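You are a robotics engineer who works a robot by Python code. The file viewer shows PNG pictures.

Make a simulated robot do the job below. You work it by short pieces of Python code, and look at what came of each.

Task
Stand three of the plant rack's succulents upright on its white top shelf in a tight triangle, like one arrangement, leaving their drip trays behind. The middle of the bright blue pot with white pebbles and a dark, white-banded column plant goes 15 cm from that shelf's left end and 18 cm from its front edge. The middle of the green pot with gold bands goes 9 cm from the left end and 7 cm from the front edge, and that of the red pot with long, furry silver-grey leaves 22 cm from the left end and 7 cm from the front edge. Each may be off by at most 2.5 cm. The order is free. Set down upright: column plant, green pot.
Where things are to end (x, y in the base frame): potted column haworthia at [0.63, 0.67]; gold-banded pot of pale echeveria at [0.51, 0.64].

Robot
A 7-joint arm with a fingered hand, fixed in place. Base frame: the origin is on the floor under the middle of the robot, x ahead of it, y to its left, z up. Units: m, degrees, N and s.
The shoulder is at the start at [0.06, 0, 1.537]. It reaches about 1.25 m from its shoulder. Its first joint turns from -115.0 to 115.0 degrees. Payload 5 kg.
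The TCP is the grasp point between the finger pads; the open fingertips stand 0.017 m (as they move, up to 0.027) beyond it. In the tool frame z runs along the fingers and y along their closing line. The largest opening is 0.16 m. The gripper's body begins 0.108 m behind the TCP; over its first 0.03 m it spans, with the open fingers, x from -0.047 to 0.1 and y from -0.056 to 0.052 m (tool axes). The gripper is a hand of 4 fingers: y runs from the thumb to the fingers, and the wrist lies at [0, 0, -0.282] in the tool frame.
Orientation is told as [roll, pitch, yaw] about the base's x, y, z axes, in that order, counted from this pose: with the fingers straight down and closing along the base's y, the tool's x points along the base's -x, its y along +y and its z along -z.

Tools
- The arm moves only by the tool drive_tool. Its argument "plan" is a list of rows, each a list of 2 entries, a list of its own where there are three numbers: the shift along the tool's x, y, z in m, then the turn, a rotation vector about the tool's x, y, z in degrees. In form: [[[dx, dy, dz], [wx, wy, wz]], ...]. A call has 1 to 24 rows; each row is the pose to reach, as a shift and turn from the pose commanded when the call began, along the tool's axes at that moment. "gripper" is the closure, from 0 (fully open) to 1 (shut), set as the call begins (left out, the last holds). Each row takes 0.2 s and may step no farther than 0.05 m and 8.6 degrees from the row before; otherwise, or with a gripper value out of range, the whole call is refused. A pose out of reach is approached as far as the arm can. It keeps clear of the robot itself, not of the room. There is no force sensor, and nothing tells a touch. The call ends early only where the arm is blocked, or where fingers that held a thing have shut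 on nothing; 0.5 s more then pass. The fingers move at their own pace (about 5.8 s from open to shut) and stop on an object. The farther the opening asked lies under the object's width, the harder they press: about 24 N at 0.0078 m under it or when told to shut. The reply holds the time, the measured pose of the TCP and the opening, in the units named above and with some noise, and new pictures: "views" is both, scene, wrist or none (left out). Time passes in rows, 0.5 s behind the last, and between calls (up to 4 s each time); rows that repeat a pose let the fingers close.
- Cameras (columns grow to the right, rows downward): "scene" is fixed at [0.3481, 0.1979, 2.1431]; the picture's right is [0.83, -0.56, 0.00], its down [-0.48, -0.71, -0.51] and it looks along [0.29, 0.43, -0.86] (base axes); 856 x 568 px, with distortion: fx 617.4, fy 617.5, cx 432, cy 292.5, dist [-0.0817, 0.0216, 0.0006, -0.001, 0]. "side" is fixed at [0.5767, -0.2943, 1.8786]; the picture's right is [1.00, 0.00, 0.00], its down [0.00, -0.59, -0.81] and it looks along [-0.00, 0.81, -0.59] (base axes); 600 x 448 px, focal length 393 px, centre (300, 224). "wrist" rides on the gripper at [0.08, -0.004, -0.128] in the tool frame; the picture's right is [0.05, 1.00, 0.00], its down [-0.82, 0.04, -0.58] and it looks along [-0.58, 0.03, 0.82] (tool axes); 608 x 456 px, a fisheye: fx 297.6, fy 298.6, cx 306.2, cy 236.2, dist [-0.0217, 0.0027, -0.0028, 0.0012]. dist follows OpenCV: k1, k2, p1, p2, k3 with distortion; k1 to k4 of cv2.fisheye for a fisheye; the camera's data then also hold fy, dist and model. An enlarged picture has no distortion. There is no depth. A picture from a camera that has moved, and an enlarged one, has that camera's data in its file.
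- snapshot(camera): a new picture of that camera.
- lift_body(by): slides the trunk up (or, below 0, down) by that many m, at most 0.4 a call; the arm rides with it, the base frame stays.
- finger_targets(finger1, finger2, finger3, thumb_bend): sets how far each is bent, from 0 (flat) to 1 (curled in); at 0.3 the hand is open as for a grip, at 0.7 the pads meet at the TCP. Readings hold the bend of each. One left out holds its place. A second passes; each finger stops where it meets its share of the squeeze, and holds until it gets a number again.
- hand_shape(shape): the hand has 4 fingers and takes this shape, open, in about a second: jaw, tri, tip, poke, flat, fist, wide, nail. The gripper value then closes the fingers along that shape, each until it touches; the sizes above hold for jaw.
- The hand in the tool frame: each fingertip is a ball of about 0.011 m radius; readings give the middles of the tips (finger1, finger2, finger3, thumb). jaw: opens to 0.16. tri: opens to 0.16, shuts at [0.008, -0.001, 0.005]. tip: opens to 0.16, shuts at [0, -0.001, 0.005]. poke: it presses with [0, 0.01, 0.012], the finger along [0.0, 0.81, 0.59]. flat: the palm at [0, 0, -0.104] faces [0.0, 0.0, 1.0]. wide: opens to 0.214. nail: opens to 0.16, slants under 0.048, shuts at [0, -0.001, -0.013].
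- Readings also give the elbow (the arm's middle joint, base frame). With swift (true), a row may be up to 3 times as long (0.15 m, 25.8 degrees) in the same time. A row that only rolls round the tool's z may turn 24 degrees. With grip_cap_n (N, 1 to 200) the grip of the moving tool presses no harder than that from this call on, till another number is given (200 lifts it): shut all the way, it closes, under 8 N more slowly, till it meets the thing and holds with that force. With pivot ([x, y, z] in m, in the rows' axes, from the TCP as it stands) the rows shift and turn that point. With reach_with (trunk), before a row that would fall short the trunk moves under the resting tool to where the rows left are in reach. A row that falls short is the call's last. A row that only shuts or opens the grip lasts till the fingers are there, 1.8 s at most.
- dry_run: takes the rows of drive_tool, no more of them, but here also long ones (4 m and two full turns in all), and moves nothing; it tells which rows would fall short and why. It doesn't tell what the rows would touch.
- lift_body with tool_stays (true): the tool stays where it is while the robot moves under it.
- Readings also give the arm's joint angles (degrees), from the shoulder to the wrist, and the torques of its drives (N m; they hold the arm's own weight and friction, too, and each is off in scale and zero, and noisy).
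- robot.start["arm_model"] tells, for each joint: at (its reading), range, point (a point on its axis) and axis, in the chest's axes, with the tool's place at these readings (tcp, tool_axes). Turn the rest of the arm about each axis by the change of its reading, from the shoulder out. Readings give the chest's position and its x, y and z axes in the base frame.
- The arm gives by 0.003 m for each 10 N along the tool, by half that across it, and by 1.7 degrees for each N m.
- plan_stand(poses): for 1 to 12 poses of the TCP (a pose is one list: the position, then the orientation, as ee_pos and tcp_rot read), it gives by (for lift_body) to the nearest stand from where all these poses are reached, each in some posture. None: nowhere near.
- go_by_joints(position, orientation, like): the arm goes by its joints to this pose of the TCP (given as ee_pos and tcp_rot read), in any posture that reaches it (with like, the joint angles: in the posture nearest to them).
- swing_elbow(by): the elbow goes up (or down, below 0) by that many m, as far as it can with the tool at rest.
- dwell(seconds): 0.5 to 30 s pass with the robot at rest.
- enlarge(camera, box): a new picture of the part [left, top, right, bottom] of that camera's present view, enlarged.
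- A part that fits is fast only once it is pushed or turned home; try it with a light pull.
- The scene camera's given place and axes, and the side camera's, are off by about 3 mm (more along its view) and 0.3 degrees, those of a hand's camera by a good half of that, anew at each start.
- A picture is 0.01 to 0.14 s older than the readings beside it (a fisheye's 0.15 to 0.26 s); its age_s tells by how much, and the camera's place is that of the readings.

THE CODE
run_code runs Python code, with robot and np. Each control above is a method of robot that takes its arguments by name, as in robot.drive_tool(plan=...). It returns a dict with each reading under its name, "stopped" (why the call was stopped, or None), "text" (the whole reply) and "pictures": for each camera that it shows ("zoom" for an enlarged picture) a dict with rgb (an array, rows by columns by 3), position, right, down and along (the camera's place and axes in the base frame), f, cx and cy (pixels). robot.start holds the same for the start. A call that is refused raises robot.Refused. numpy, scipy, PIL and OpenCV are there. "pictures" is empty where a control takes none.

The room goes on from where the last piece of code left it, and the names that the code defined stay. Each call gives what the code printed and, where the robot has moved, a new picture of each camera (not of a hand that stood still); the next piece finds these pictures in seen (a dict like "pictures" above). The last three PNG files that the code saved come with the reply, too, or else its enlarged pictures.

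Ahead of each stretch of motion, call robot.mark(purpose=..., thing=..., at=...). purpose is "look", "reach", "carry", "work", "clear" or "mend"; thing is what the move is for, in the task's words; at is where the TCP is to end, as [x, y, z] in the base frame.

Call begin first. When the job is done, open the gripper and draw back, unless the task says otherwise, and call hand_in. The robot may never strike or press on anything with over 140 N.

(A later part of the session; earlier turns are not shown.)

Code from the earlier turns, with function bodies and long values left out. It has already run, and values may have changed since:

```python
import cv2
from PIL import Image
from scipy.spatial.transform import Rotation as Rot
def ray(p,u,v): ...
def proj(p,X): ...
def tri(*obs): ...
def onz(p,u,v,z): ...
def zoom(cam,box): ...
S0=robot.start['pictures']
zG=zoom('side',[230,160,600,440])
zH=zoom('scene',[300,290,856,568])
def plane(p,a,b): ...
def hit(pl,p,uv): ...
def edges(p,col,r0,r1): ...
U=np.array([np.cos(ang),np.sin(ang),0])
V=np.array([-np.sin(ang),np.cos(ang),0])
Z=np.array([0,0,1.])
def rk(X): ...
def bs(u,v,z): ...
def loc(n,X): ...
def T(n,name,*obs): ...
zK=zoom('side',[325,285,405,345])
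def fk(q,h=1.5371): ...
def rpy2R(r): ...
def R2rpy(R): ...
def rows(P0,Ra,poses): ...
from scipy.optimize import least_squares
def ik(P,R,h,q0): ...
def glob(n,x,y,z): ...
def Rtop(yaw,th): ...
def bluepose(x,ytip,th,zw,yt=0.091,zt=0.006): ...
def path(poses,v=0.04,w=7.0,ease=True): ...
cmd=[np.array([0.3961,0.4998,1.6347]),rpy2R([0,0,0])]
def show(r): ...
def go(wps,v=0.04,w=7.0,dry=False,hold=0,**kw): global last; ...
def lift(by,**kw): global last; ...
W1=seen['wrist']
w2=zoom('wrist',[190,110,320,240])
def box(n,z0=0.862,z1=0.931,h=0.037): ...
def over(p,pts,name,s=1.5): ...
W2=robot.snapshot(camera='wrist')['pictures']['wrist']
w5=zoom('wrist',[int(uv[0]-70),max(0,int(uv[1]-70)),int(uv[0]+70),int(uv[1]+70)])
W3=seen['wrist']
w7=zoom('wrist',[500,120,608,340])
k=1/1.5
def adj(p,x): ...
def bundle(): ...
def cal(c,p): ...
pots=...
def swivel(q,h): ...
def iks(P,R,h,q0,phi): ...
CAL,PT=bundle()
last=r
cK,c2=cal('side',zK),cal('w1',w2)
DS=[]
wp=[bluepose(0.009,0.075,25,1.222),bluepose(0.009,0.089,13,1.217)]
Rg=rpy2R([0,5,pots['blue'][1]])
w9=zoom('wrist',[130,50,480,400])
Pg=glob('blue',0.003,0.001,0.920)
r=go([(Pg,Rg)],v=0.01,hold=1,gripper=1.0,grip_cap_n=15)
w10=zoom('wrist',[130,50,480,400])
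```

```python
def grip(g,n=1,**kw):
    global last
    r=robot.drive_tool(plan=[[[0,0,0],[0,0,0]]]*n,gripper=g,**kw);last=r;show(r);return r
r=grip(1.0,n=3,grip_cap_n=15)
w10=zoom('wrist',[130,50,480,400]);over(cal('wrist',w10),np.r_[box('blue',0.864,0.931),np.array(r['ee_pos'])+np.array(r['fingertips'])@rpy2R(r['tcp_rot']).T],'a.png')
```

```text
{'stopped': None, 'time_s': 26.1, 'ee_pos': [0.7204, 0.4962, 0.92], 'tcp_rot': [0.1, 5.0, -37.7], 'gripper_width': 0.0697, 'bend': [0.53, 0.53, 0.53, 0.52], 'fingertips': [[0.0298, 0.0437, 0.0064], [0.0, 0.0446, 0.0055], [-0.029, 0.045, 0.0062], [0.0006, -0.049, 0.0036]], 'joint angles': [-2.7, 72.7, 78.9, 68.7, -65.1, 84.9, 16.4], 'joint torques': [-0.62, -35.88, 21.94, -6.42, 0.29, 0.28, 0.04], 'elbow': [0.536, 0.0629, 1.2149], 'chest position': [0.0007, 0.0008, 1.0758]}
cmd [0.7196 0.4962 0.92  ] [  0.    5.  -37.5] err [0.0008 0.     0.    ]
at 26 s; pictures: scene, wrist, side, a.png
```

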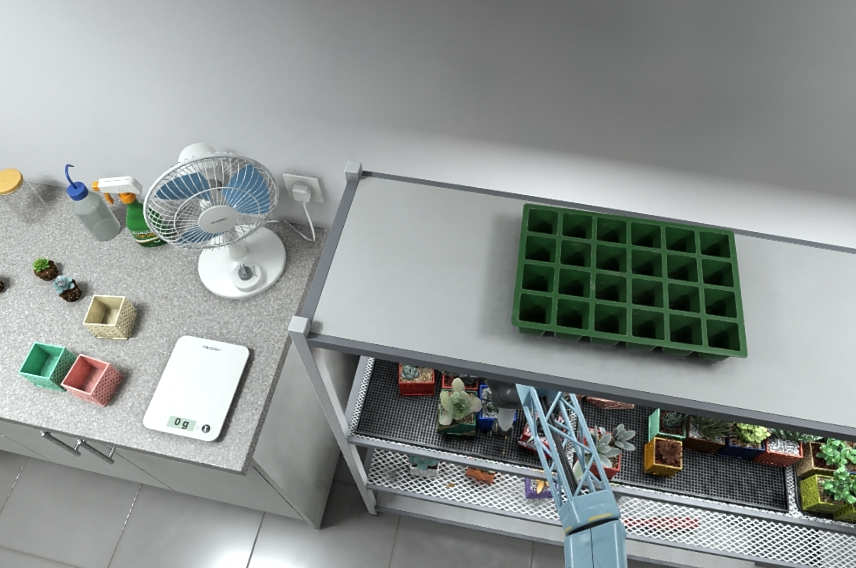

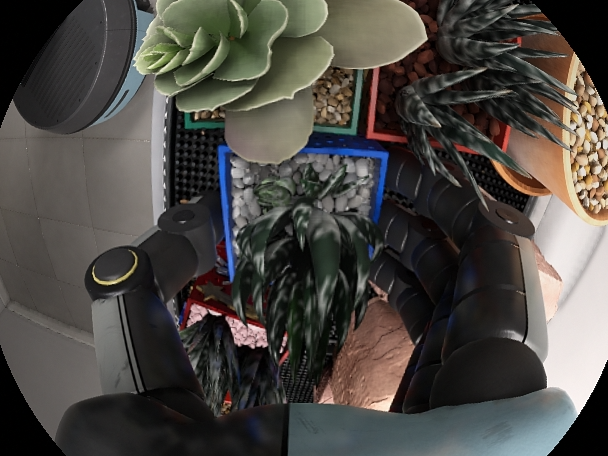

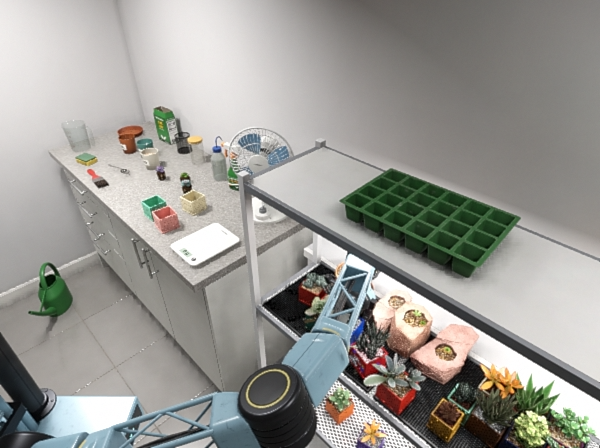

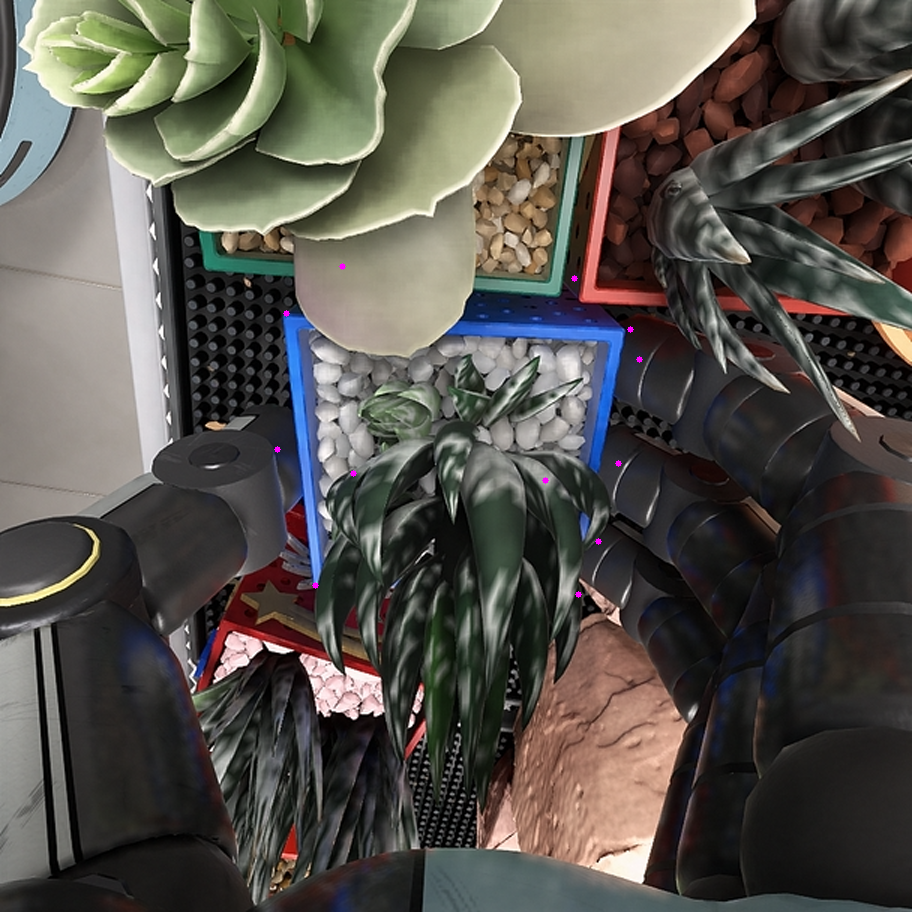

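```python
ZTOP=1.341
O=-0.174*U+0.741*V
TG={'blue':bs(.15,.18,ZTOP),'green':bs(.09,.07,ZTOP),'red':bs(.22,.07,ZTOP)};print(TG)
Wg=seen['wrist'];Pg_blue=Pg.copy()
robot.mark(purpose='carry',thing='bright blue pot with the column plant',at=(TG['blue']+Z*0.056).round(3).tolist())
r=go([(glob('blue',0.0035,0.001,0.930),Rg),(glob('blue',0.007,-0.002,0.936),Rg),(glob('blue',0.0075,-0.02,0.937),Rg)],v=[0.006,0.005,0.01])
w11=zoom('wrist',[130,50,480,400]);z=zoom('scene',[425,365,575,465])
```

```text
{'blue': array([0.636 , 0.6666, 1.341 ]), 'green': array([0.5157, 0.6315, 1.341 ]), 'red': array([0.6074, 0.5393, 1.341 ])}
6 rows; max step 0.00976531921160255 3.7445296369257255e-17
{'stopped': None, 'time_s': 27.7, 'ee_pos': [0.7099, 0.4779, 0.9375], 'tcp_rot': [0.1, 4.9, -37.6], 'gripper_width': 0.0696, 'bend': [0.53, 0.53, 0.53, 0.52], 'fingertips': [[0.0298, 0.0437, 0.0064], [0.0, 0.0446, 0.0055], [-0.0302, 0.0434, 0.0065], [0.0006, -0.049, 0.0036]], 'joint angles': [0.2, 71.0, 80.4, 72.6, -64.4, 85.3, 17.5], 'joint torques': [-0.9, -35.4, 23.85, -7.74, 0.3, -0.03, -0.06], 'elbow': [0.5381, 0.0386, 1.2266], 'chest position': [0.0005, 0.0011, 1.0732]}
cmd [0.7104 0.4768 0.937 ] [  0.    5.  -37.5] err [-0.0005  0.0011  0.0005]
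at 28 s; pictures: scene, wrist, side, 062_zoom.png, 063_zoom.png
```

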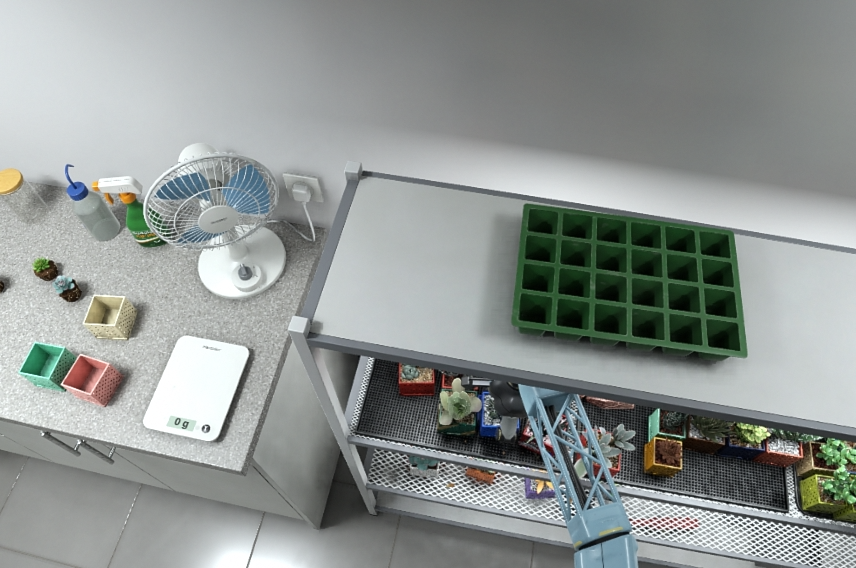

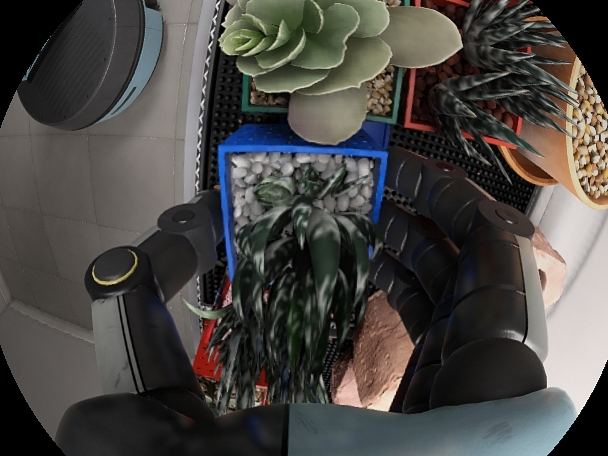

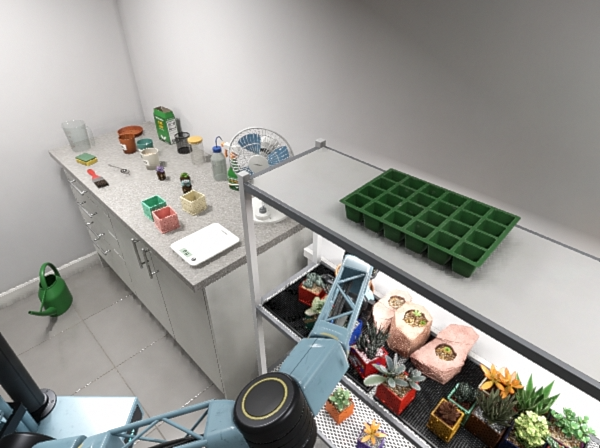

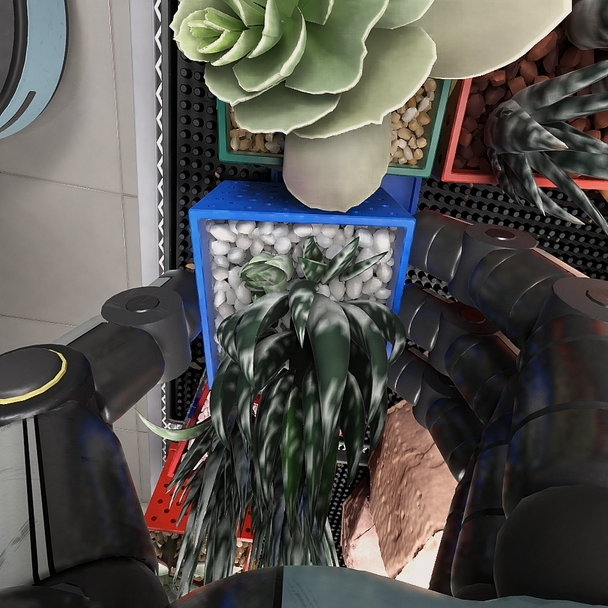

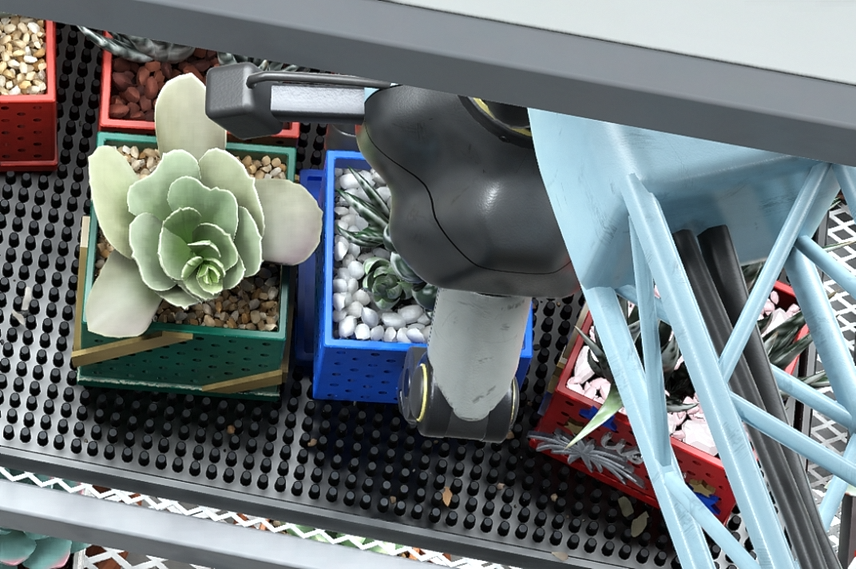

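```python
O=-0.178*U+0.741*V
TG={'blue':bs(.15,.18,ZTOP),'green':bs(.09,.07,ZTOP),'red':bs(.22,.07,ZTOP)};print(TG)
Rp=rpy2R([0,5,-45.15])
wp=[(glob('blue',0.0075,-0.08,0.938),Rg),(glob('blue',0.003,-0.11,0.939),Rg),(glob('blue',-0.003,-0.16,0.942),Rg),
    (bs(0.33,-0.105,0.96),rpy2R([0,5,-39])),(bs(0.285,-0.135,1.02),rpy2R([0,5,-42])),(bs(0.235,-0.135,1.10),Rp)]
ps=go(wp,v=[0.016,0.016,0.022,0.03,0.035,0.035],dry=True)
q=np.array(last['joint angles'])
for P,R in ps[1::2]:
    q,e=iks(P,R,1.073,q,-70);_,_,pts,ax=fk(q,1.073);print(q.round(0),rk(P),rk(pts[5]))
r=go(wp,v=[0.016,0.016,0.022,0.03,0.035,0.035]);print(swivel(r['joint angles'],r['chest position'][2]))
if r['stopped'] is None and np.linalg.norm(np.array(r['ee_pos'])-cmd[0])<0.005 and r['gripper_width']>0.06:
    r=lift(0.33);print(r['text'])
```

```text
{'blue': array([0.6332, 0.6694, 1.341 ]), 'green': array([0.5129, 0.6343, 1.341 ]), 'red': array([0.6046, 0.5422, 1.341 ])}
17 rows; max step 0.03598327634141964 1.3421054811116993
every row is in reach
fingertips at the last pose, as now bent (base frame): [[0.479, 0.44, 1.097], [0.5, 0.419, 1.094], [0.521, 0.398, 1.092], [0.434, 0.353, 1.096]]
[  3.  70.  80.  77. -63.  84.  19.] [0.3453 0.0762 0.9373] [0.3696 0.0795 1.2179]
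[  7.  69.  81.  83. -63.  83.  21.] [0.3486 0.046  0.9378] [0.3729 0.0493 1.2185]
[ 10.  68.  83.  88. -63.  82.  23.] [0.3486 0.0162 0.9387] [0.3729 0.0195 1.2193]
[ 14.  67.  85.  95. -63.  81.  25.] [ 0.3501 -0.0225  0.9405] [ 0.3744 -0.0192  1.2212]
[ 19.  66.  87. 103. -63.  80.  29.] [ 0.3439 -0.0738  0.9479] [ 0.3682 -0.0707  1.2285]
[ 22.  64.  92. 110. -61.  80.  36.] [ 0.3164 -0.1166  0.9736] [ 0.3408 -0.1143  1.2543]
[ 22.  61.  97. 111. -57.  83.  42.] [ 0.2796 -0.137   1.0288] [ 0.3041 -0.1357  1.3094]
[ 19.  58. 101. 108. -53.  86.  46.] [ 0.2438 -0.1378  1.0851] [ 0.2683 -0.1375  1.3657]
17 rows; max step 0.03598327634141964 1.3421054811116993
{'stopped': None, 'time_s': 31.5, 'ee_pos': [0.4704, 0.3873, 1.0999], 'tcp_rot': [-0.2, 4.9, -44.9], 'gripper_width': 0.0696, 'bend': [0.53, 0.53, 0.53, 0.52], 'fingertips': [[0.0298, 0.0437, 0.0064], [0.0, 0.0446, 0.0055], [-0.0302, 0.0434, 0.0065], [0.0006, -0.049, 0.0036]], 'joint angles': [19.4, 52.8, 98.9, 106.6, -48.5, 83.6, 43.7], 'joint torques': [-1.57, -22.31, 21.53, -12.43, 0.31, -0.28, -0.1], 'elbow': [0.4448, -0.0904, 1.3803], 'chest position': [0.0006, 0.0009, 1.073]}
cmd [0.4698 0.387  1.1   ] [  0.     5.   -45.15] err [ 0.0006  0.0003 -0.0001]
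-63.73856784140456
{'stopped': None, 'time_s': 36.2, 'ee_pos': [0.4686, 0.3861, 1.4307], 'tcp_rot': [-0.1, 4.9, -45.4], 'gripper_width': 0.0696, 'bend': [0.53, 0.53, 0.53, 0.52], 'fingertips': [[0.0298, 0.0437, 0.0064], [0.0, 0.0446, 0.0055], [-0.0302, 0.0434, 0.0065], [0.0006, -0.049, 0.0036]], 'joint angles': [19.4, 53.0, 99.1, 106.7, -48.6, 83.6, 44.4], 'joint torques': [-0.95, -21.63, 21.25, -12.23, 0.17, -0.21, 0.02], 'elbow': [0.4469, -0.0924, 1.7094], 'chest position': [0.0006, -0.0006, 1.4023]}
cmd [0.4698 0.387  1.43  ] [  0.     5.   -45.15] err [-0.0012 -0.0009  0.0007]
time_s: 36.2
ee_pos: [0.4686, 0.3861, 1.4307]
tcp_rot: [-0.1, 4.9, -45.4]
gripper_width: 0.0696
shape: jaw
bend: [0.53, 0.53, 0.53, 0.52]
fingertips: [[0.0298, 0.0437, 0.0064], [0.0, 0.0446, 0.0055], [-0.0302, 0.0434, 0.0065], [0.0006, -0.049, 0.0036]]
joint angles: [19.4, 53.0, 99.1, 106.7, -48.6, 83.6, 44.4]
joint torques: [-0.95, -21.63, 21.25, -12.23, 0.17, -0.21, 0.02]
elbow: [0.4469, -0.0924, 1.7094]
trunk travel left (down, up): [-0.758, 0.232]
chest position: [0.0006, -0.0006, 1.4023]
chest axes: [[1.0, 0.0, -0.0002], [0.0, 1.0, -0.0002], [0.0002, 0.0002, 1.0]]
at 36 s; pictures: scene, wrist, side
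```

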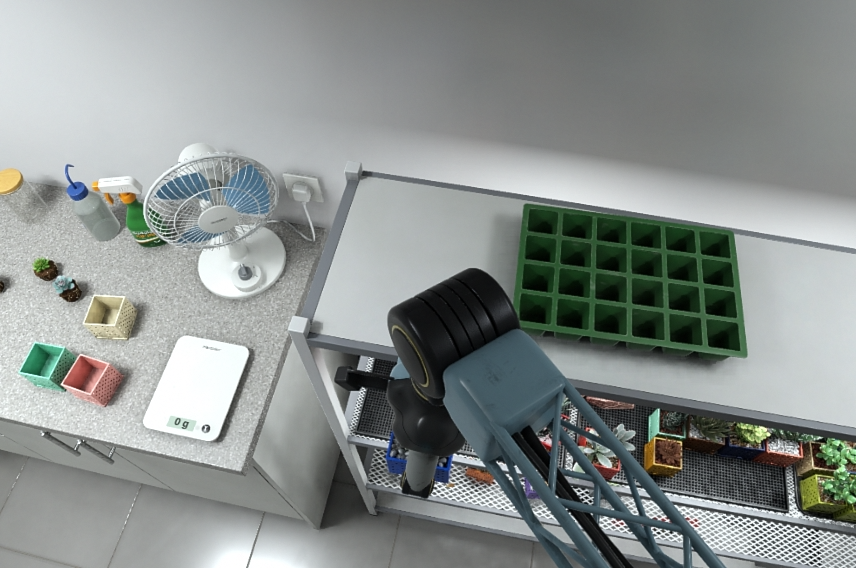

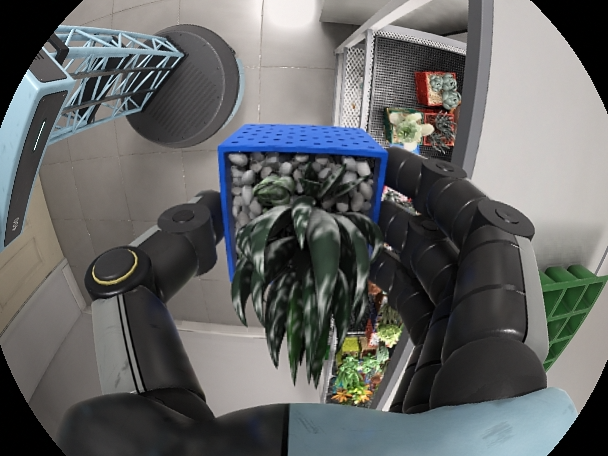

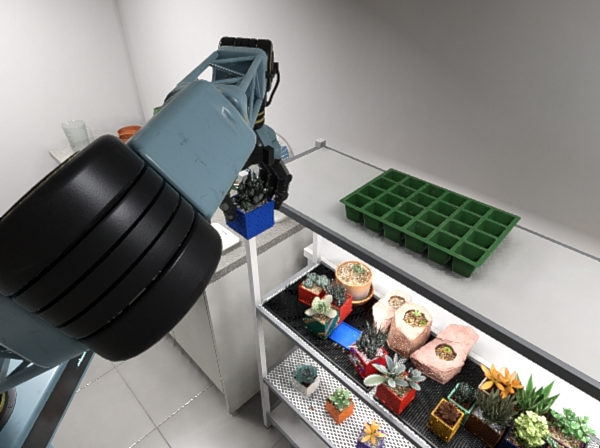

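```python
W5=seen['wrist']
s3=zoom('side',[210,165,310,245])
w12=zoom('wrist',[200,90,420,310])
s4=zoom('side',[295,285,375,355])
Image.fromarray(cv2.resize(s3['rgb'],None,fx=1.5,fy=1.5,interpolation=cv2.INTER_CUBIC)).save('a.png')
Image.fromarray(cv2.resize(w12['rgb'],None,fx=1.5,fy=1.5,interpolation=cv2.INTER_CUBIC)).save('b.png')
Image.fromarray(s4['rgb']).save('c.png')
def edgesh(p,row,c0,c1):
    o=dict(p);o['rgb']=p['rgb'].transpose(1,0,2);return [(float(a),b) for a,b in edges(o,row,c0,c1)]
for nm,W,rr,c0,c1 in [('W1',W1,(30,90,140),440,520),('W2',W2,(30,90,140),490,590),('W5',W5,(30,90,140),440,520)]:
    for row in rr: print(nm,row,edgesh(W,row,c0,c1))
```

```text
W1 30 [(461.8, -79), (492.0, 26), (496.9, 34)]
W1 90 [(450.5, -82), (481.1, 24), (486.1, 36)]
W1 140 [(468.8, 23), (473.7, 32), (486.6, -8), (516.0, 13), (518.5, -16)]
W2 30 [(524.5, -51), (526.8, -5), (535.0, -9), (537.0, 10), (557.6, -18)]
W2 90 [(512.3, 14), (514.1, -69), (525.1, -10), (526.9, 8), (559.9, 46), (562.9, -26)]
W2 140 [(501.7, -61), (512.9, -13), (515.0, 8), (547.8, 42), (550.9, -22)]
W5 30 [(467.0, 36), (480.6, 27), (492.6, 41)]
W5 90 [(439.8, -30), (444.6, 18), (448.1, -18), (453.3, 31), (456.1, -63), (461.8, 25), (475.2, 29), (487.8, 47)]
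W5 140 [(439.9, 12), (442.1, -12), (443.9, 12), (446.0, -12), (448.0, 19), (451.5, 13), (454.6, -14), (467.4, 25), (479.2, 38)]
at 41 s; pictures: a.png, b.png, c.png
```

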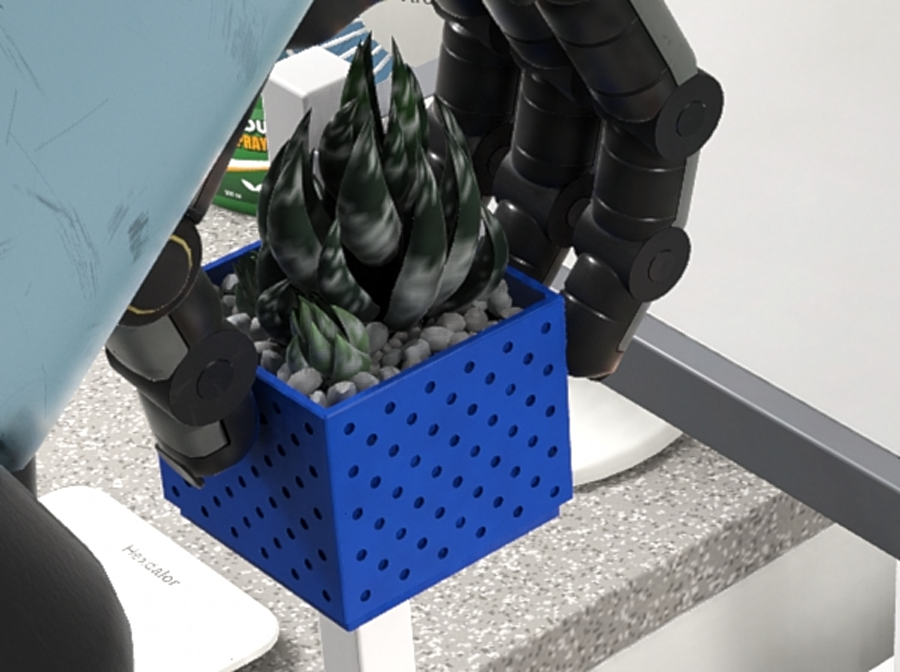

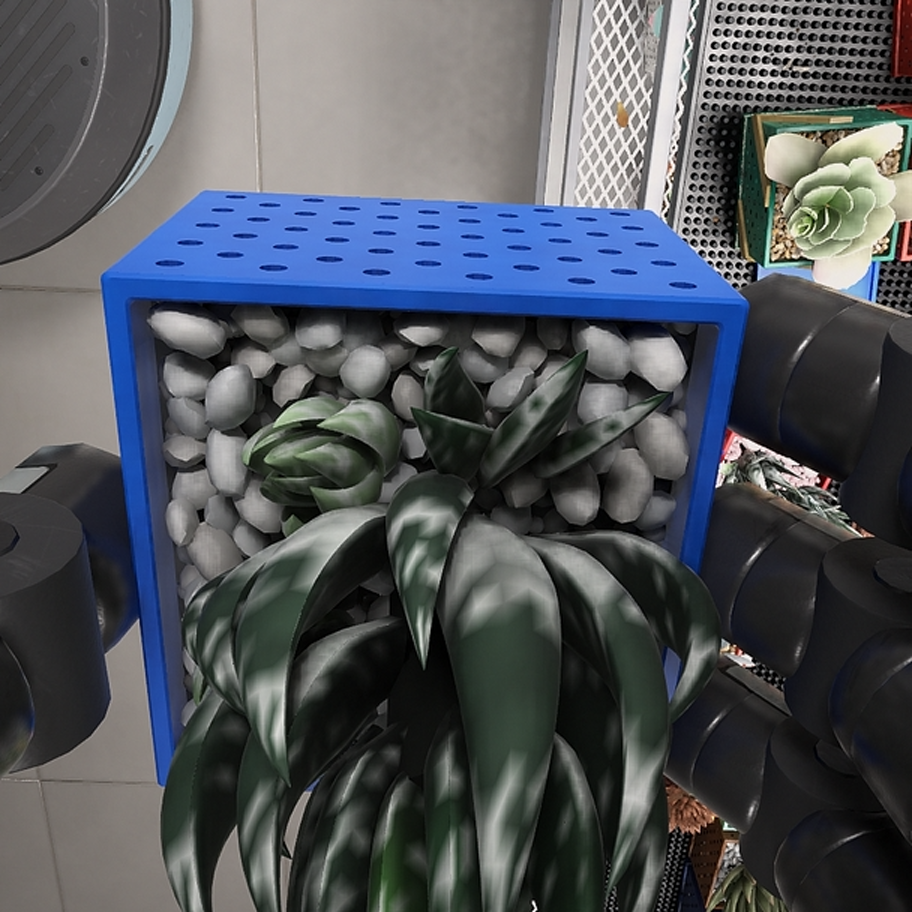

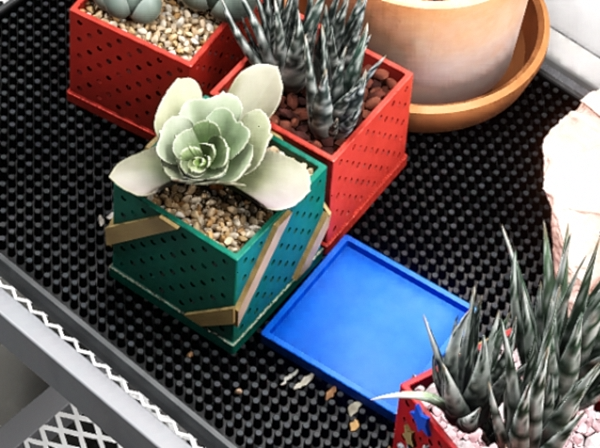

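```python
SG={'FL':(-1,-1),'FR':(1,-1),'BR':(1,1),'BL':(-1,1)}
DIM=np.array([0.0372,0.0355,0.059,0.0325,0.064])
def ppt(n,D):
    sx,sy=SG[n[:2]];h,z={'t':(D[0],0),'b':(D[1],-D[2]),'f':(D[3],-D[4])}[n[2]];return np.array([sx*h,sy*h,z])
def fitpot(obs,c0,yaw0,free=False):
    def f(x):
        D=DIM+x[6:];R=Rot.from_euler('xyz',x[3:6],degrees=True).as_matrix()
        return np.r_[np.concatenate([proj(p,x[:3]+R@ppt(n,D))[0]-[u,v] for n,p,u,v in obs]),x[6:]/np.array([.0002,.004,.006,.004,.006] if free else [.0002]*5)]
    s=least_squares(f,np.r_[c0,0,0,yaw0,np.zeros(5)],x_scale=np.r_[[.001]*3,[1]*3,[.001]*5])
    print('rim centre',s.x[:3],'rack',rk(s.x[:3]),'rpy',s.x[3:6],'dims',DIM+s.x[6:],'res',np.abs(s.fun).max().round(1));return s.x
a_,b_=cal('side',s3),cal('wrist',w12)
ob=[(n,a_,u*k,v*k) for n,u,v in [('FRt',327,413),('BRt',565,296),('FRb',349,631),('BRb',573,497),('FLb',164,495),('BRf',560,516),('FLf',182,514)]]
ow=[(n,b_,u*k,v*k) for n,u,v in [('FLt',102,274),('BLt',749,301),('FLb',204,190),('BLb',651,211),('FRt',158,784)]]
x=fitpot(ob,cmd[0],-45,True);x=fitpot(ob+ow,cmd[0],-45,True);DIM=DIM+x[6:];fitpot(ow,cmd[0],-45);print(rk(cmd[0]))
# rail's cross-section from all views
def line2d(obs):
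    A=[];b=[];us=[]
    for p,u,v in obs:
        o,d=ray(p,u,v);o=rk(o);d=np.array([d@U,d@V,d[2]]);n=np.array([-d[2],d[1]]);n/=np.linalg.norm(n);A.append(n);b.append(n@o[1:])
    s=np.linalg.lstsq(np.array(A),np.array(b),rcond=None)[0];return s,(np.array(A)@s-b).round(4)
c1,c2_,c5=cal('w1',W1),cal('w2',W2),cal('wrist',W5);g_,h_=cal('side',zG),cal('scene',zH)
print('white edge',line2d([(c1,496.9,30),(c1,486.1,90),(c5,492.6,30),(c5,487.8,90),(c5,479.2,140),(g_,300,185),(h_,80,179),(h_,450,245.2)]))
print('top front',line2d([(c1,492,30),(c1,481.1,90),(c2_,559.9,90),(c2_,547.8,140),(c5,480.6,30),(c5,475.2,90),(c5,467.4,140),(g_,300,193.1),(h_,80,190.7),(h_,450,257.2)]))
print('bottom',line2d([(c1,461.8,30),(c1,450.5,90),(c2_,526,90),(c2_,514,140),(c5,467,30),(c5,461.8,90),(g_,300,208.2),(h_,80,200.2),(h_,450,267.3)]))
o,d=ray(c2_,514.1,90);o2,d2=ray(cal('wrist',W3),556,250);print('lamp',line2d([(c2_,514.1,90),(cal('wrist',w7),400,150)]))
```

```text
rim centre [0.464  0.3946 1.4365] rack [ 0.2254 -0.1337  1.4365] rpy [  0.3822   1.1144 -44.7209] dims [0.0372 0.0377 0.0641 0.0348 0.0698] res 2.0
rim centre [0.4655 0.3881 1.4403] rack [ 0.2312 -0.1372  1.4403] rpy [ -0.3375   0.0943 -45.1231] dims [0.0371 0.037  0.0624 0.0345 0.0677] res 4.4
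rim centre [0.4657 0.3882 1.4403] rack [ 0.2312 -0.1371  1.4403] rpy [ -0.194   -0.1555 -45.0125] dims [0.0371 0.037  0.0624 0.0345 0.0677] res 0.7
[ 0.235 -0.135  1.43 ]
white edge (array([0.0121, 1.3398]), array([ 0.0002,  0.0002, -0.0001, -0.0005,  0.    , -0.0005,  0.0006,
        0.0001]))
top front (array([-0.0001,  1.3394]), array([ 0.0004,  0.0004, -0.0002, -0.0001, -0.0002, -0.0001, -0.0001,
       -0.0007,  0.0007, -0.    ]))
bottom (array([0.0003, 1.3155]), array([ 0.0003,  0.0003,  0.0002, -0.0001,  0.0001, -0.    , -0.0014,
        0.0006,  0.0001]))
lamp (array([0.1436, 1.283 ]), array([ 0., -0.]))
at 41 s; pictures: none, as the robot has not moved
```

```python
ZTOP=1.3398
wp=[(bs(0.19,0.04,1.432),Rp),(bs(0.157,0.165,1.424),Rp),(bs(0.1526,0.183,1.408),Rp),(bs(0.1526,0.183,1.3965),Rp)]
go(wp,v=[0.038,0.032,0.015,0.005],dry=True)
r=go(wp,v=[0.038,0.032,0.015,0.005]);print(swivel(r['joint angles'],r['chest position'][2]))
w13=zoom('wrist',[200,90,420,310])
uv=proj(S0['side'],TG['blue']+Z*0.05)[0];s5=zoom('side',[int(uv[0]-50),int(uv[1]-38),int(uv[0]+50),int(uv[1]+38)])
Image.fromarray(cv2.resize(s5['rgb'],None,fx=1.5,fy=1.5,interpolation=cv2.INTER_CUBIC)).save('a.png')
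Image.fromarray(cv2.resize(w13['rgb'],None,fx=1.5,fy=1.5,interpolation=cv2.INTER_CUBIC)).save('b.png')
```

```text
14 rows; max step 0.039144098315129 1.509773469351437e-16
every row is in reach
fingertips at the last pose, as now bent (base frame): [[0.646, 0.723, 1.393], [0.668, 0.702, 1.39], [0.689, 0.681, 1.388], [0.602, 0.636, 1.392]]
14 rows; max step 0.039144098315129 1.509773469351437e-16
{'stopped': None, 'time_s': 48.3, 'ee_pos': [0.6366, 0.6701, 1.3982], 'tcp_rot': [0.0, 4.8, -45.3], 'gripper_width': 0.0695, 'bend': [0.53, 0.53, 0.53, 0.52], 'fingertips': [[0.0298, 0.0437, 0.0064], [0.0, 0.0446, 0.0055], [-0.03, 0.0448, 0.0066], [0.0006, -0.049, 0.0036]], 'joint angles': [-26.5, 66.4, 76.5, 43.4, -59.8, 96.2, 24.9], 'joint torques': [-1.02, -37.91, 15.25, -7.65, 0.21, -0.18, 0.02], 'elbow': [0.4541, 0.243, 1.5919], 'chest position': [0.0004, -0.0006, 1.4028]}
cmd [0.6372 0.6697 1.3965] [  0.     5.   -45.15] err [-0.0006  0.0004  0.0017]
-69.02202067762342
at 49 s; pictures: scene, wrist, side, a.png, b.png
```

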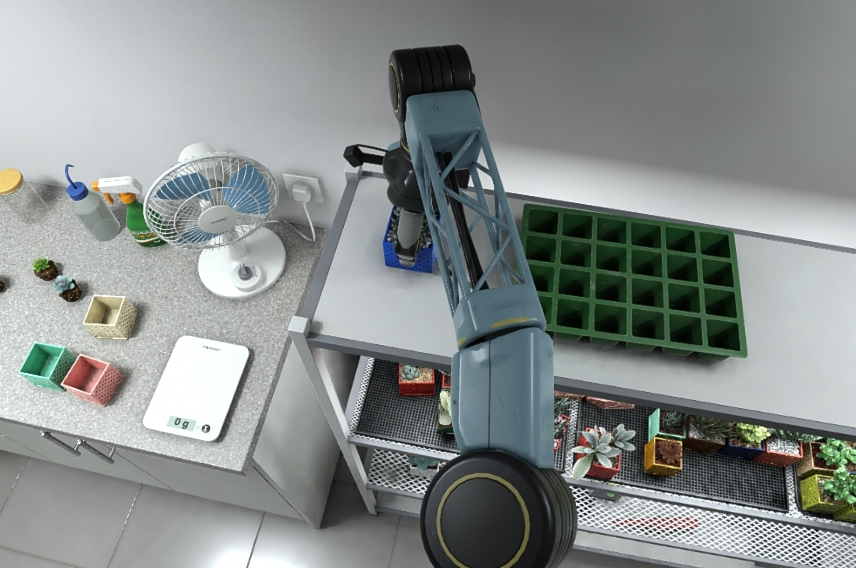

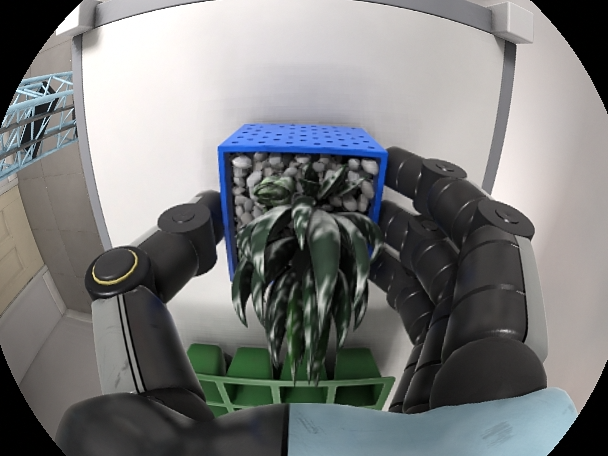

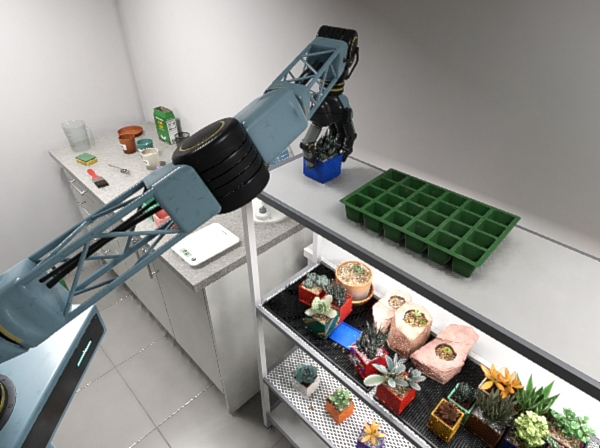

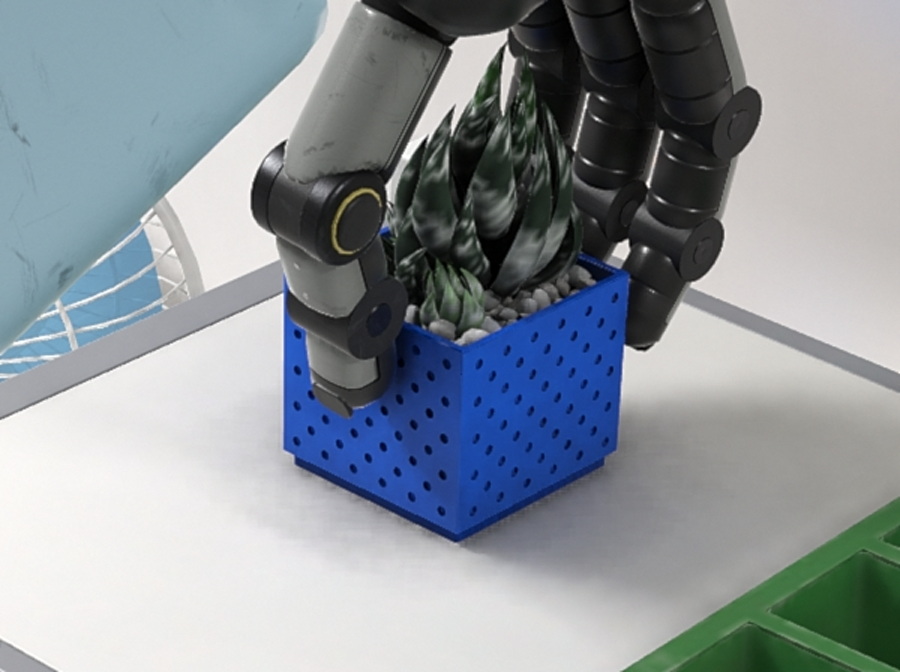

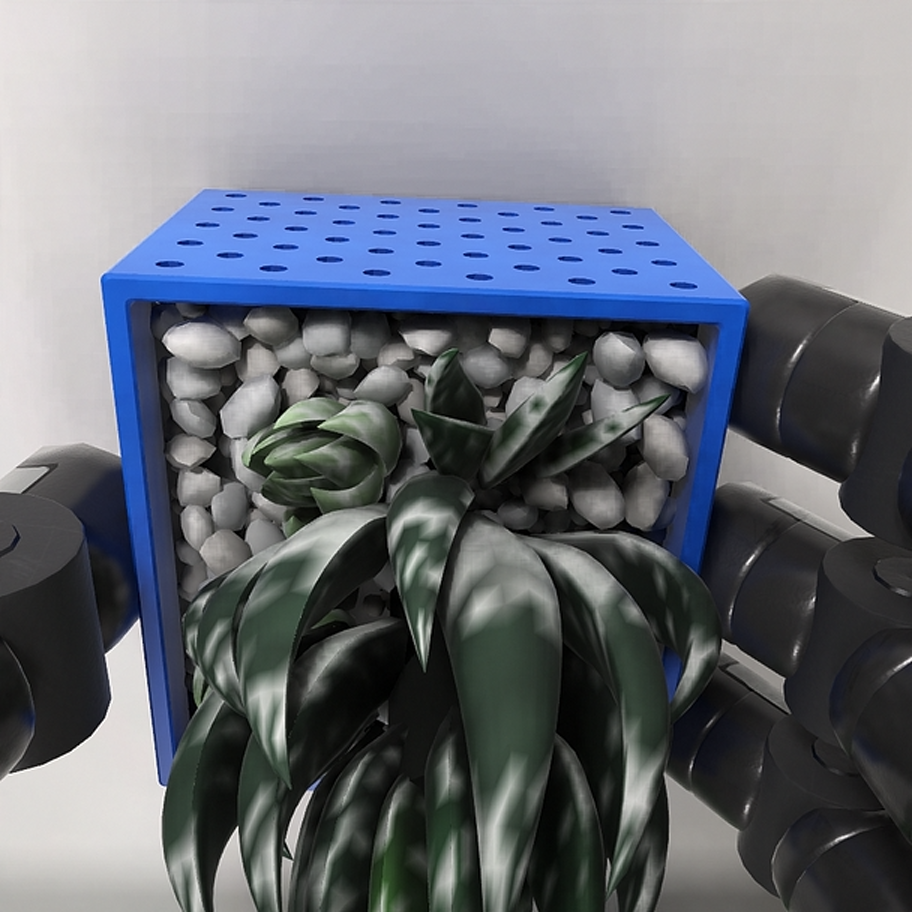

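```python
def onx(n,p,uv,x):
    a=np.radians(pots[n][1]);return loc(n,hit((glob(n,x,0,0),np.array([np.cos(a),np.sin(a),0])),p,uv))
print('right bands',[onx('green',cal('side',s4),uv,0.040) for uv in [(238,318),(286,213),(296,280),(329,212)]])
print('left band',[onx('green',cal('w2',w5),(u*k,v*k),-0.040) for u,v in [(302,313),(480,329)]])
print('blue tray lip',onx('blue',cal('side',s4),(262,329),-0.039))
Rgr=rpy2R([0,38,pots['green'][1]-90]);Pgr=glob('green',0.001,-0.001,0.904)-0.005*Rgr[:,2]
print(Rgr,rk(Pgr))
wp1=[(bs(0.156,0.181,1.45),rpy2R([3,5,-45.15])),(bs(0.162,0.165,1.515),rpy2R([11,8,-50])),(bs(0.18,0.08,1.535),rpy2R([9,20,-75])),(bs(0.22,-0.05,1.48),rpy2R([3,32,-105])),(bs(0.25,-0.10,1.37),rpy2R([0,37,-122])),(bs(0.275,-0.105,1.22),Rgr)]
ps=go(wp1,v=[0.02,0.03,0.04,0.04,0.042,0.042],w=7.5,dry=True)
q=np.array(last['joint angles'])
for P,R in ps[1::2]+[(bs(0.28,-0.06,1.0),Rgr),(Pgr,Rgr),(bs(0.09,0.07,1.385),rpy2R([0,38,-135]))]:
    q,e=iks(P,R,1.403,q,-66);_,_,pts,ax=fk(q,1.403);print(q.round(0),round(e,2),rk(P),'wr',rk(pts[5]),'el',pts[3])
robot.mark(purpose='clear',thing='bright blue pot with the column plant',at=wp1[1][0].round(3).tolist())
r=grip(0.28,n=1)
```

```text
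right bands [array([ 0.04  , -0.0396,  0.8935]), array([ 0.04  , -0.0033,  0.9359]), array([0.04  , 0.0107, 0.8732]), array([0.04  , 0.0368, 0.8999])]
left band [array([-0.04  , -0.0401,  0.8954]), array([-0.04  , -0.0017,  0.9297])]
blue tray lip [-0.039  -0.039   0.8701]
[[ 0.4916  0.7815  0.3841]
 [ 0.6158 -0.6239  0.4812]
 [ 0.6157  0.     -0.788 ]] [0.2538 0.087  0.9079]
21 rows; max step 0.04425155137293453 8.226744319193157
every row is in reach
fingertips at the last pose, as now bent (base frame): [[0.57, 0.374, 1.234], [0.555, 0.356, 1.215], [0.542, 0.337, 1.196], [0.482, 0.413, 1.217]]
[-27.  64.  74.  42. -57.  96.  23.] 0.0 [0.1541 0.1827 1.4223] wr [0.1786 0.1777 1.7029] el [0.4455 0.2437 1.61  ]
[-25.  61.  76.  45. -57.  94.  25.] 0.0 [0.1574 0.1784 1.4706] wr [0.1833 0.1529 1.75  ] el [0.4425 0.2222 1.638 ]
[-17.  56.  81.  56. -56.  87.  36.] 0.0 [0.1633 0.1606 1.5184] wr [0.1992 0.1009 1.7913] el [0.4489 0.1617 1.6743]
[ -7.  54.  87.  68. -54.  81.  53.] 0.0 [0.1718 0.118  1.5318] wr [0.2232 0.0448 1.7989] el [0.4566 0.091  1.6953]
[  5.  52.  94.  83. -54.  74.  73.] 0.0 [0.1841 0.0637 1.5335] wr [ 0.2472 -0.028   1.7923] el [0.4559 0.0092 1.7101]
[ 18.  53. 101. 101. -58.  64.  93.] 0.0 [ 0.2025 -0.0039  1.5104] wr [ 0.2695 -0.1206  1.7579] el [ 0.4448 -0.0841  1.713 ]
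[ 28.  54. 106. 115. -66.  57. 113.] 0.0 [ 0.224  -0.0575  1.4716] wr [ 0.284  -0.1978  1.7084] el [ 0.4299 -0.1539  1.7043]
[ 34.  57. 104. 128. -82.  52. 135.] 0.0 [ 0.2446 -0.0931  1.3987] wr [ 0.2889 -0.2542  1.6254] el [ 0.4295 -0.1948  1.6802]
[ 33.  61.  97. 135. -98.  51. 151.] 0.0 [ 0.2584 -0.1065  1.3212] wr [ 0.2883 -0.2752  1.5448] el [ 0.448  -0.1985  1.6506]
[  30.   65.   87.  138. -113.   51.  162.] 0.0 [ 0.2719 -0.1073  1.2408] wr [ 0.2926 -0.2794  1.463 ] el [ 0.4747 -0.1887  1.6121]
[  19.   84.   62.  127. -146.   50.  172.] 0.03 [ 0.28 -0.06  1.  ] wr [ 0.3    -0.2321  1.2221] el [ 0.5436 -0.1283  1.4325]
[   3.   90.   57.  102. -143.   40.  171.] 0.0 [0.2538 0.087  0.9079] wr [ 0.2736 -0.0853  1.1299] el [0.5606 0.0084 1.3834]
[ -3.  60.  90. 107. -97.  67. 163.] 0.0 [0.09  0.07  1.385] wr [ 0.0905 -0.1034  1.607 ] el [0.4901 0.0621 1.6525]
{'stopped': None, 'time_s': 55.0, 'ee_pos': [0.6359, 0.6704, 1.397], 'tcp_rot': [-0.1, 5.0, -45.4], 'gripper_width': 0.1136, 'bend': [0.41, 0.42, 0.41, 0.43], 'fingertips': [[0.0299, 0.0677, 0.0075], [-0.0003, 0.0678, 0.0074], [-0.0293, 0.0672, 0.0072], [0.0002, -0.0699, 0.0049]], 'joint angles': [-26.5, 66.5, 76.5, 43.3, -59.7, 96.3, 24.8], 'joint torques': [-1.1, -37.45, 14.88, -7.35, 0.23, -0.15, 0.04], 'elbow': [0.4543, 0.2462, 1.5926], 'chest position': [0.0004, -0.0004, 1.4028]}
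cmd [0.6372 0.6697 1.3965] [  0.     5.   -45.15] err [-0.0013  0.0007  0.0005]
at 55 s; pictures: scene, wrist, side
```

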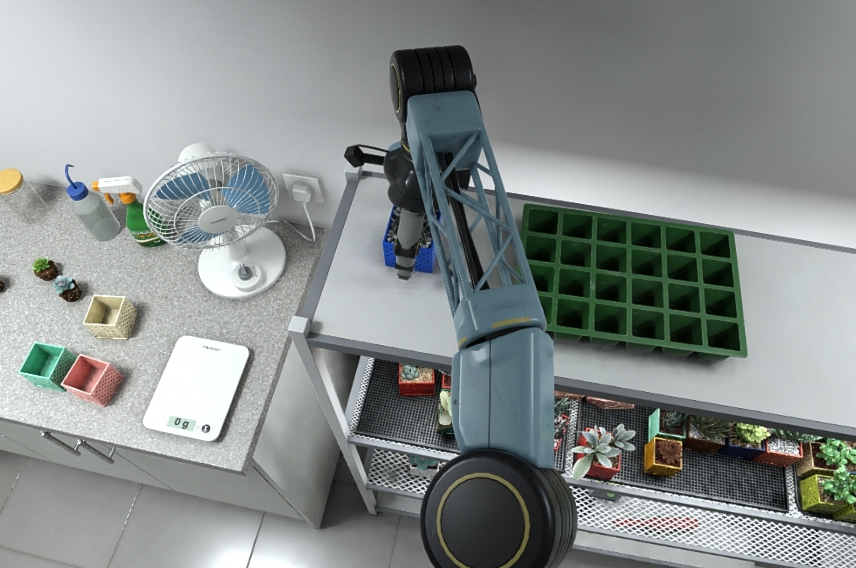

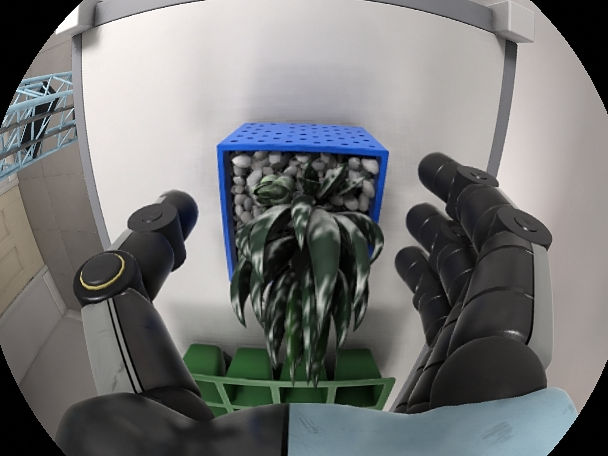

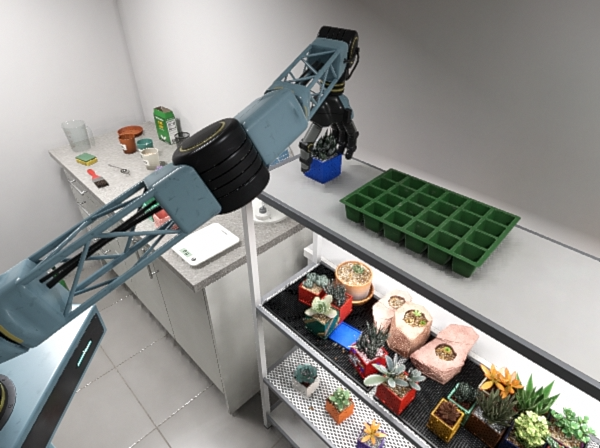

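```python
for p_ in (28,22):
    R_=rpy2R([0,p_,pots['green'][1]-90]);P_=glob('green',0.001,0,0.903)-0.005*R_[:,2]
    for phi in (-50,-66,-80):
        q=np.array([3,90,57,102,-130,40,160.])
        for P,R in [(P_,R_),(bs(0.265,0.0,0.94),R_),(bs(0.26,-0.11,1.0),rpy2R([0,p_,-122])),(bs(0.18,-0.11,1.25),rpy2R([0,p_,-122])),(bs(0.09,0.07,1.385),rpy2R([0,p_,-135]))]:
            q,e=iks(P,R,1.403,q,phi);_,_,pts,ax=fk(q,1.403);print(p_,phi,q.round(0),round(e,2),'wr',rk(pts[5]),'el',rk(pts[3]))
```

```text
28 -50 [  -6.   79.   47.   97. -120.   32.  165.] 0.0 wr [ 0.2687 -0.0427  1.1561] el [ 0.5036 -0.2905  1.4686]
28 -50 [   2.   76.   51.  112. -129.   38.  172.] 0.05 wr [ 0.2803 -0.131   1.1889] el [ 0.5588 -0.3403  1.4936]
28 -50 [  12.   70.   54.  129. -134.   40.  172.] 0.04 wr [ 0.2903 -0.2384  1.2489] el [ 0.6021 -0.4072  1.5464]
28 -50 [ 17.  49.  81. 132. -92.  42. 156.] 0.0 wr [ 0.2101 -0.2388  1.4987] el [ 0.5369 -0.4779  1.7228]
28 -50 [ -7.  48.  77.  99. -74.  58. 151.] 0.0 wr [ 0.0904 -0.0623  1.6337] el [ 0.4173 -0.375   1.7311]
28 -66 [   0.   88.   59.   97. -122.   42.  154.] 0.0 wr [ 0.2687 -0.0427  1.1561] el [ 0.55   -0.3213  1.3958]
28 -66 [   8.   85.   59.  112. -128.   46.  162.] 0.0 wr [ 0.2801 -0.1314  1.1887] el [ 0.5974 -0.3694  1.4271]
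28 -66 [  18.   80.   62.  129. -130.   48.  161.] 0.0 wr [ 0.2901 -0.2388  1.2487] el [ 0.6423 -0.4375  1.4738]
28 -66 [ 18.  63.  89. 132. -96.  57. 154.] 0.0 wr [ 0.2101 -0.2388  1.4987] el [ 0.5983 -0.4563  1.6259]
28 -66 [ -5.  59.  89.  99. -85.  70. 153.] 0.0 wr [ 0.0904 -0.0623  1.6337] el [ 0.4606 -0.3391  1.6563]
28 -80 [   5.   97.   68.   97. -125.   51.  146.] 0.0 wr [ 0.2687 -0.0427  1.1561] el [ 0.5715 -0.3499  1.3239]
28 -80 [  13.   95.   68.  112. -129.   56.  152.] 0.0 wr [ 0.2801 -0.1314  1.1887] el [ 0.6207 -0.4025  1.3458]
28 -80 [  23.   91.   69.  129. -129.   58.  151.] 0.0 wr [ 0.2901 -0.2388  1.2487] el [ 0.6669 -0.472   1.3822]
28 -80 [  17.   76.   96.  132. -100.   70.  152.] 0.0 wr [ 0.2101 -0.2388  1.4987] el [ 0.6277 -0.4358  1.5302]
28 -80 [ -6.  70.  98.  99. -93.  81. 153.] 0.0 wr [ 0.0904 -0.0623  1.6337] el [ 0.4788 -0.3086  1.5824]
22 -50 [  -8.   79.   48.   93. -104.   34.  151.] 0.0 wr [ 0.2656 -0.0157  1.1688] el [ 0.4921 -0.2831  1.4711]
22 -50 [  -1.   74.   49.  109. -115.   36.  163.] 0.0 wr [ 0.2771 -0.1048  1.2012] el [ 0.5362 -0.3259  1.5145]
22 -50 [   8.   67.   53.  126. -121.   37.  165.] 0.0 wr [ 0.284  -0.2128  1.2612] el [ 0.5759 -0.3895  1.5738]
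22 -50 [ 14.  49.  81. 128. -81.  46. 147.] 0.0 wr [ 0.204  -0.2128  1.5112] el [ 0.528  -0.4662  1.7233]
22 -50 [-10.  48.  75.  94. -66.  62. 144.] 0.0 wr [ 0.0903 -0.0355  1.6462] el [ 0.4054 -0.3646  1.7275]
22 -66 [  -1.   88.   60.   93. -110.   45.  145.] 0.0 wr [ 0.2656 -0.0157  1.1688] el [ 0.5373 -0.3105  1.4001]
22 -66 [   7.   84.   60.  109. -117.   48.  154.] 0.0 wr [ 0.2771 -0.1048  1.2012] el [ 0.5871 -0.3584  1.433 ]
22 -66 [  16.   79.   63.  126. -119.   50.  154.] 0.0 wr [ 0.284  -0.2128  1.2612] el [ 0.6321 -0.4238  1.4814]
22 -66 [ 16.  63.  89. 128. -88.  61. 149.] 0.0 wr [ 0.204  -0.2128  1.5112] el [ 0.5879 -0.4431  1.6285]
22 -66 [ -8.  59.  88.  94. -78.  74. 148.] 0.0 wr [ 0.0903 -0.0355  1.6462] el [ 0.447  -0.3303  1.6562]
22 -80 [   3.   97.   70.   93. -116.   55.  140.] 0.0 wr [ 0.2656 -0.0157  1.1688] el [ 0.5583 -0.3359  1.3299]
22 -80 [  11.   94.   69.  109. -120.   58.  147.] 0.0 wr [ 0.2771 -0.1048  1.2012] el [ 0.6104 -0.3879  1.3526]
22 -80 [  21.   90.   71.  126. -120.   61.  147.] 0.0 wr [ 0.284  -0.2128  1.2612] el [ 0.6575 -0.4538  1.3901]
22 -80 [ 15.  75.  96. 128. -93.  73. 149.] 0.0 wr [ 0.204  -0.2128  1.5112] el [ 0.6165 -0.4213  1.5349]
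22 -80 [ -8.  69.  98.  94. -88.  84. 150.] 0.0 wr [ 0.0903 -0.0355  1.6462] el [ 0.4645 -0.301   1.5858]
at 55 s; pictures: none, as the robot has not moved
```

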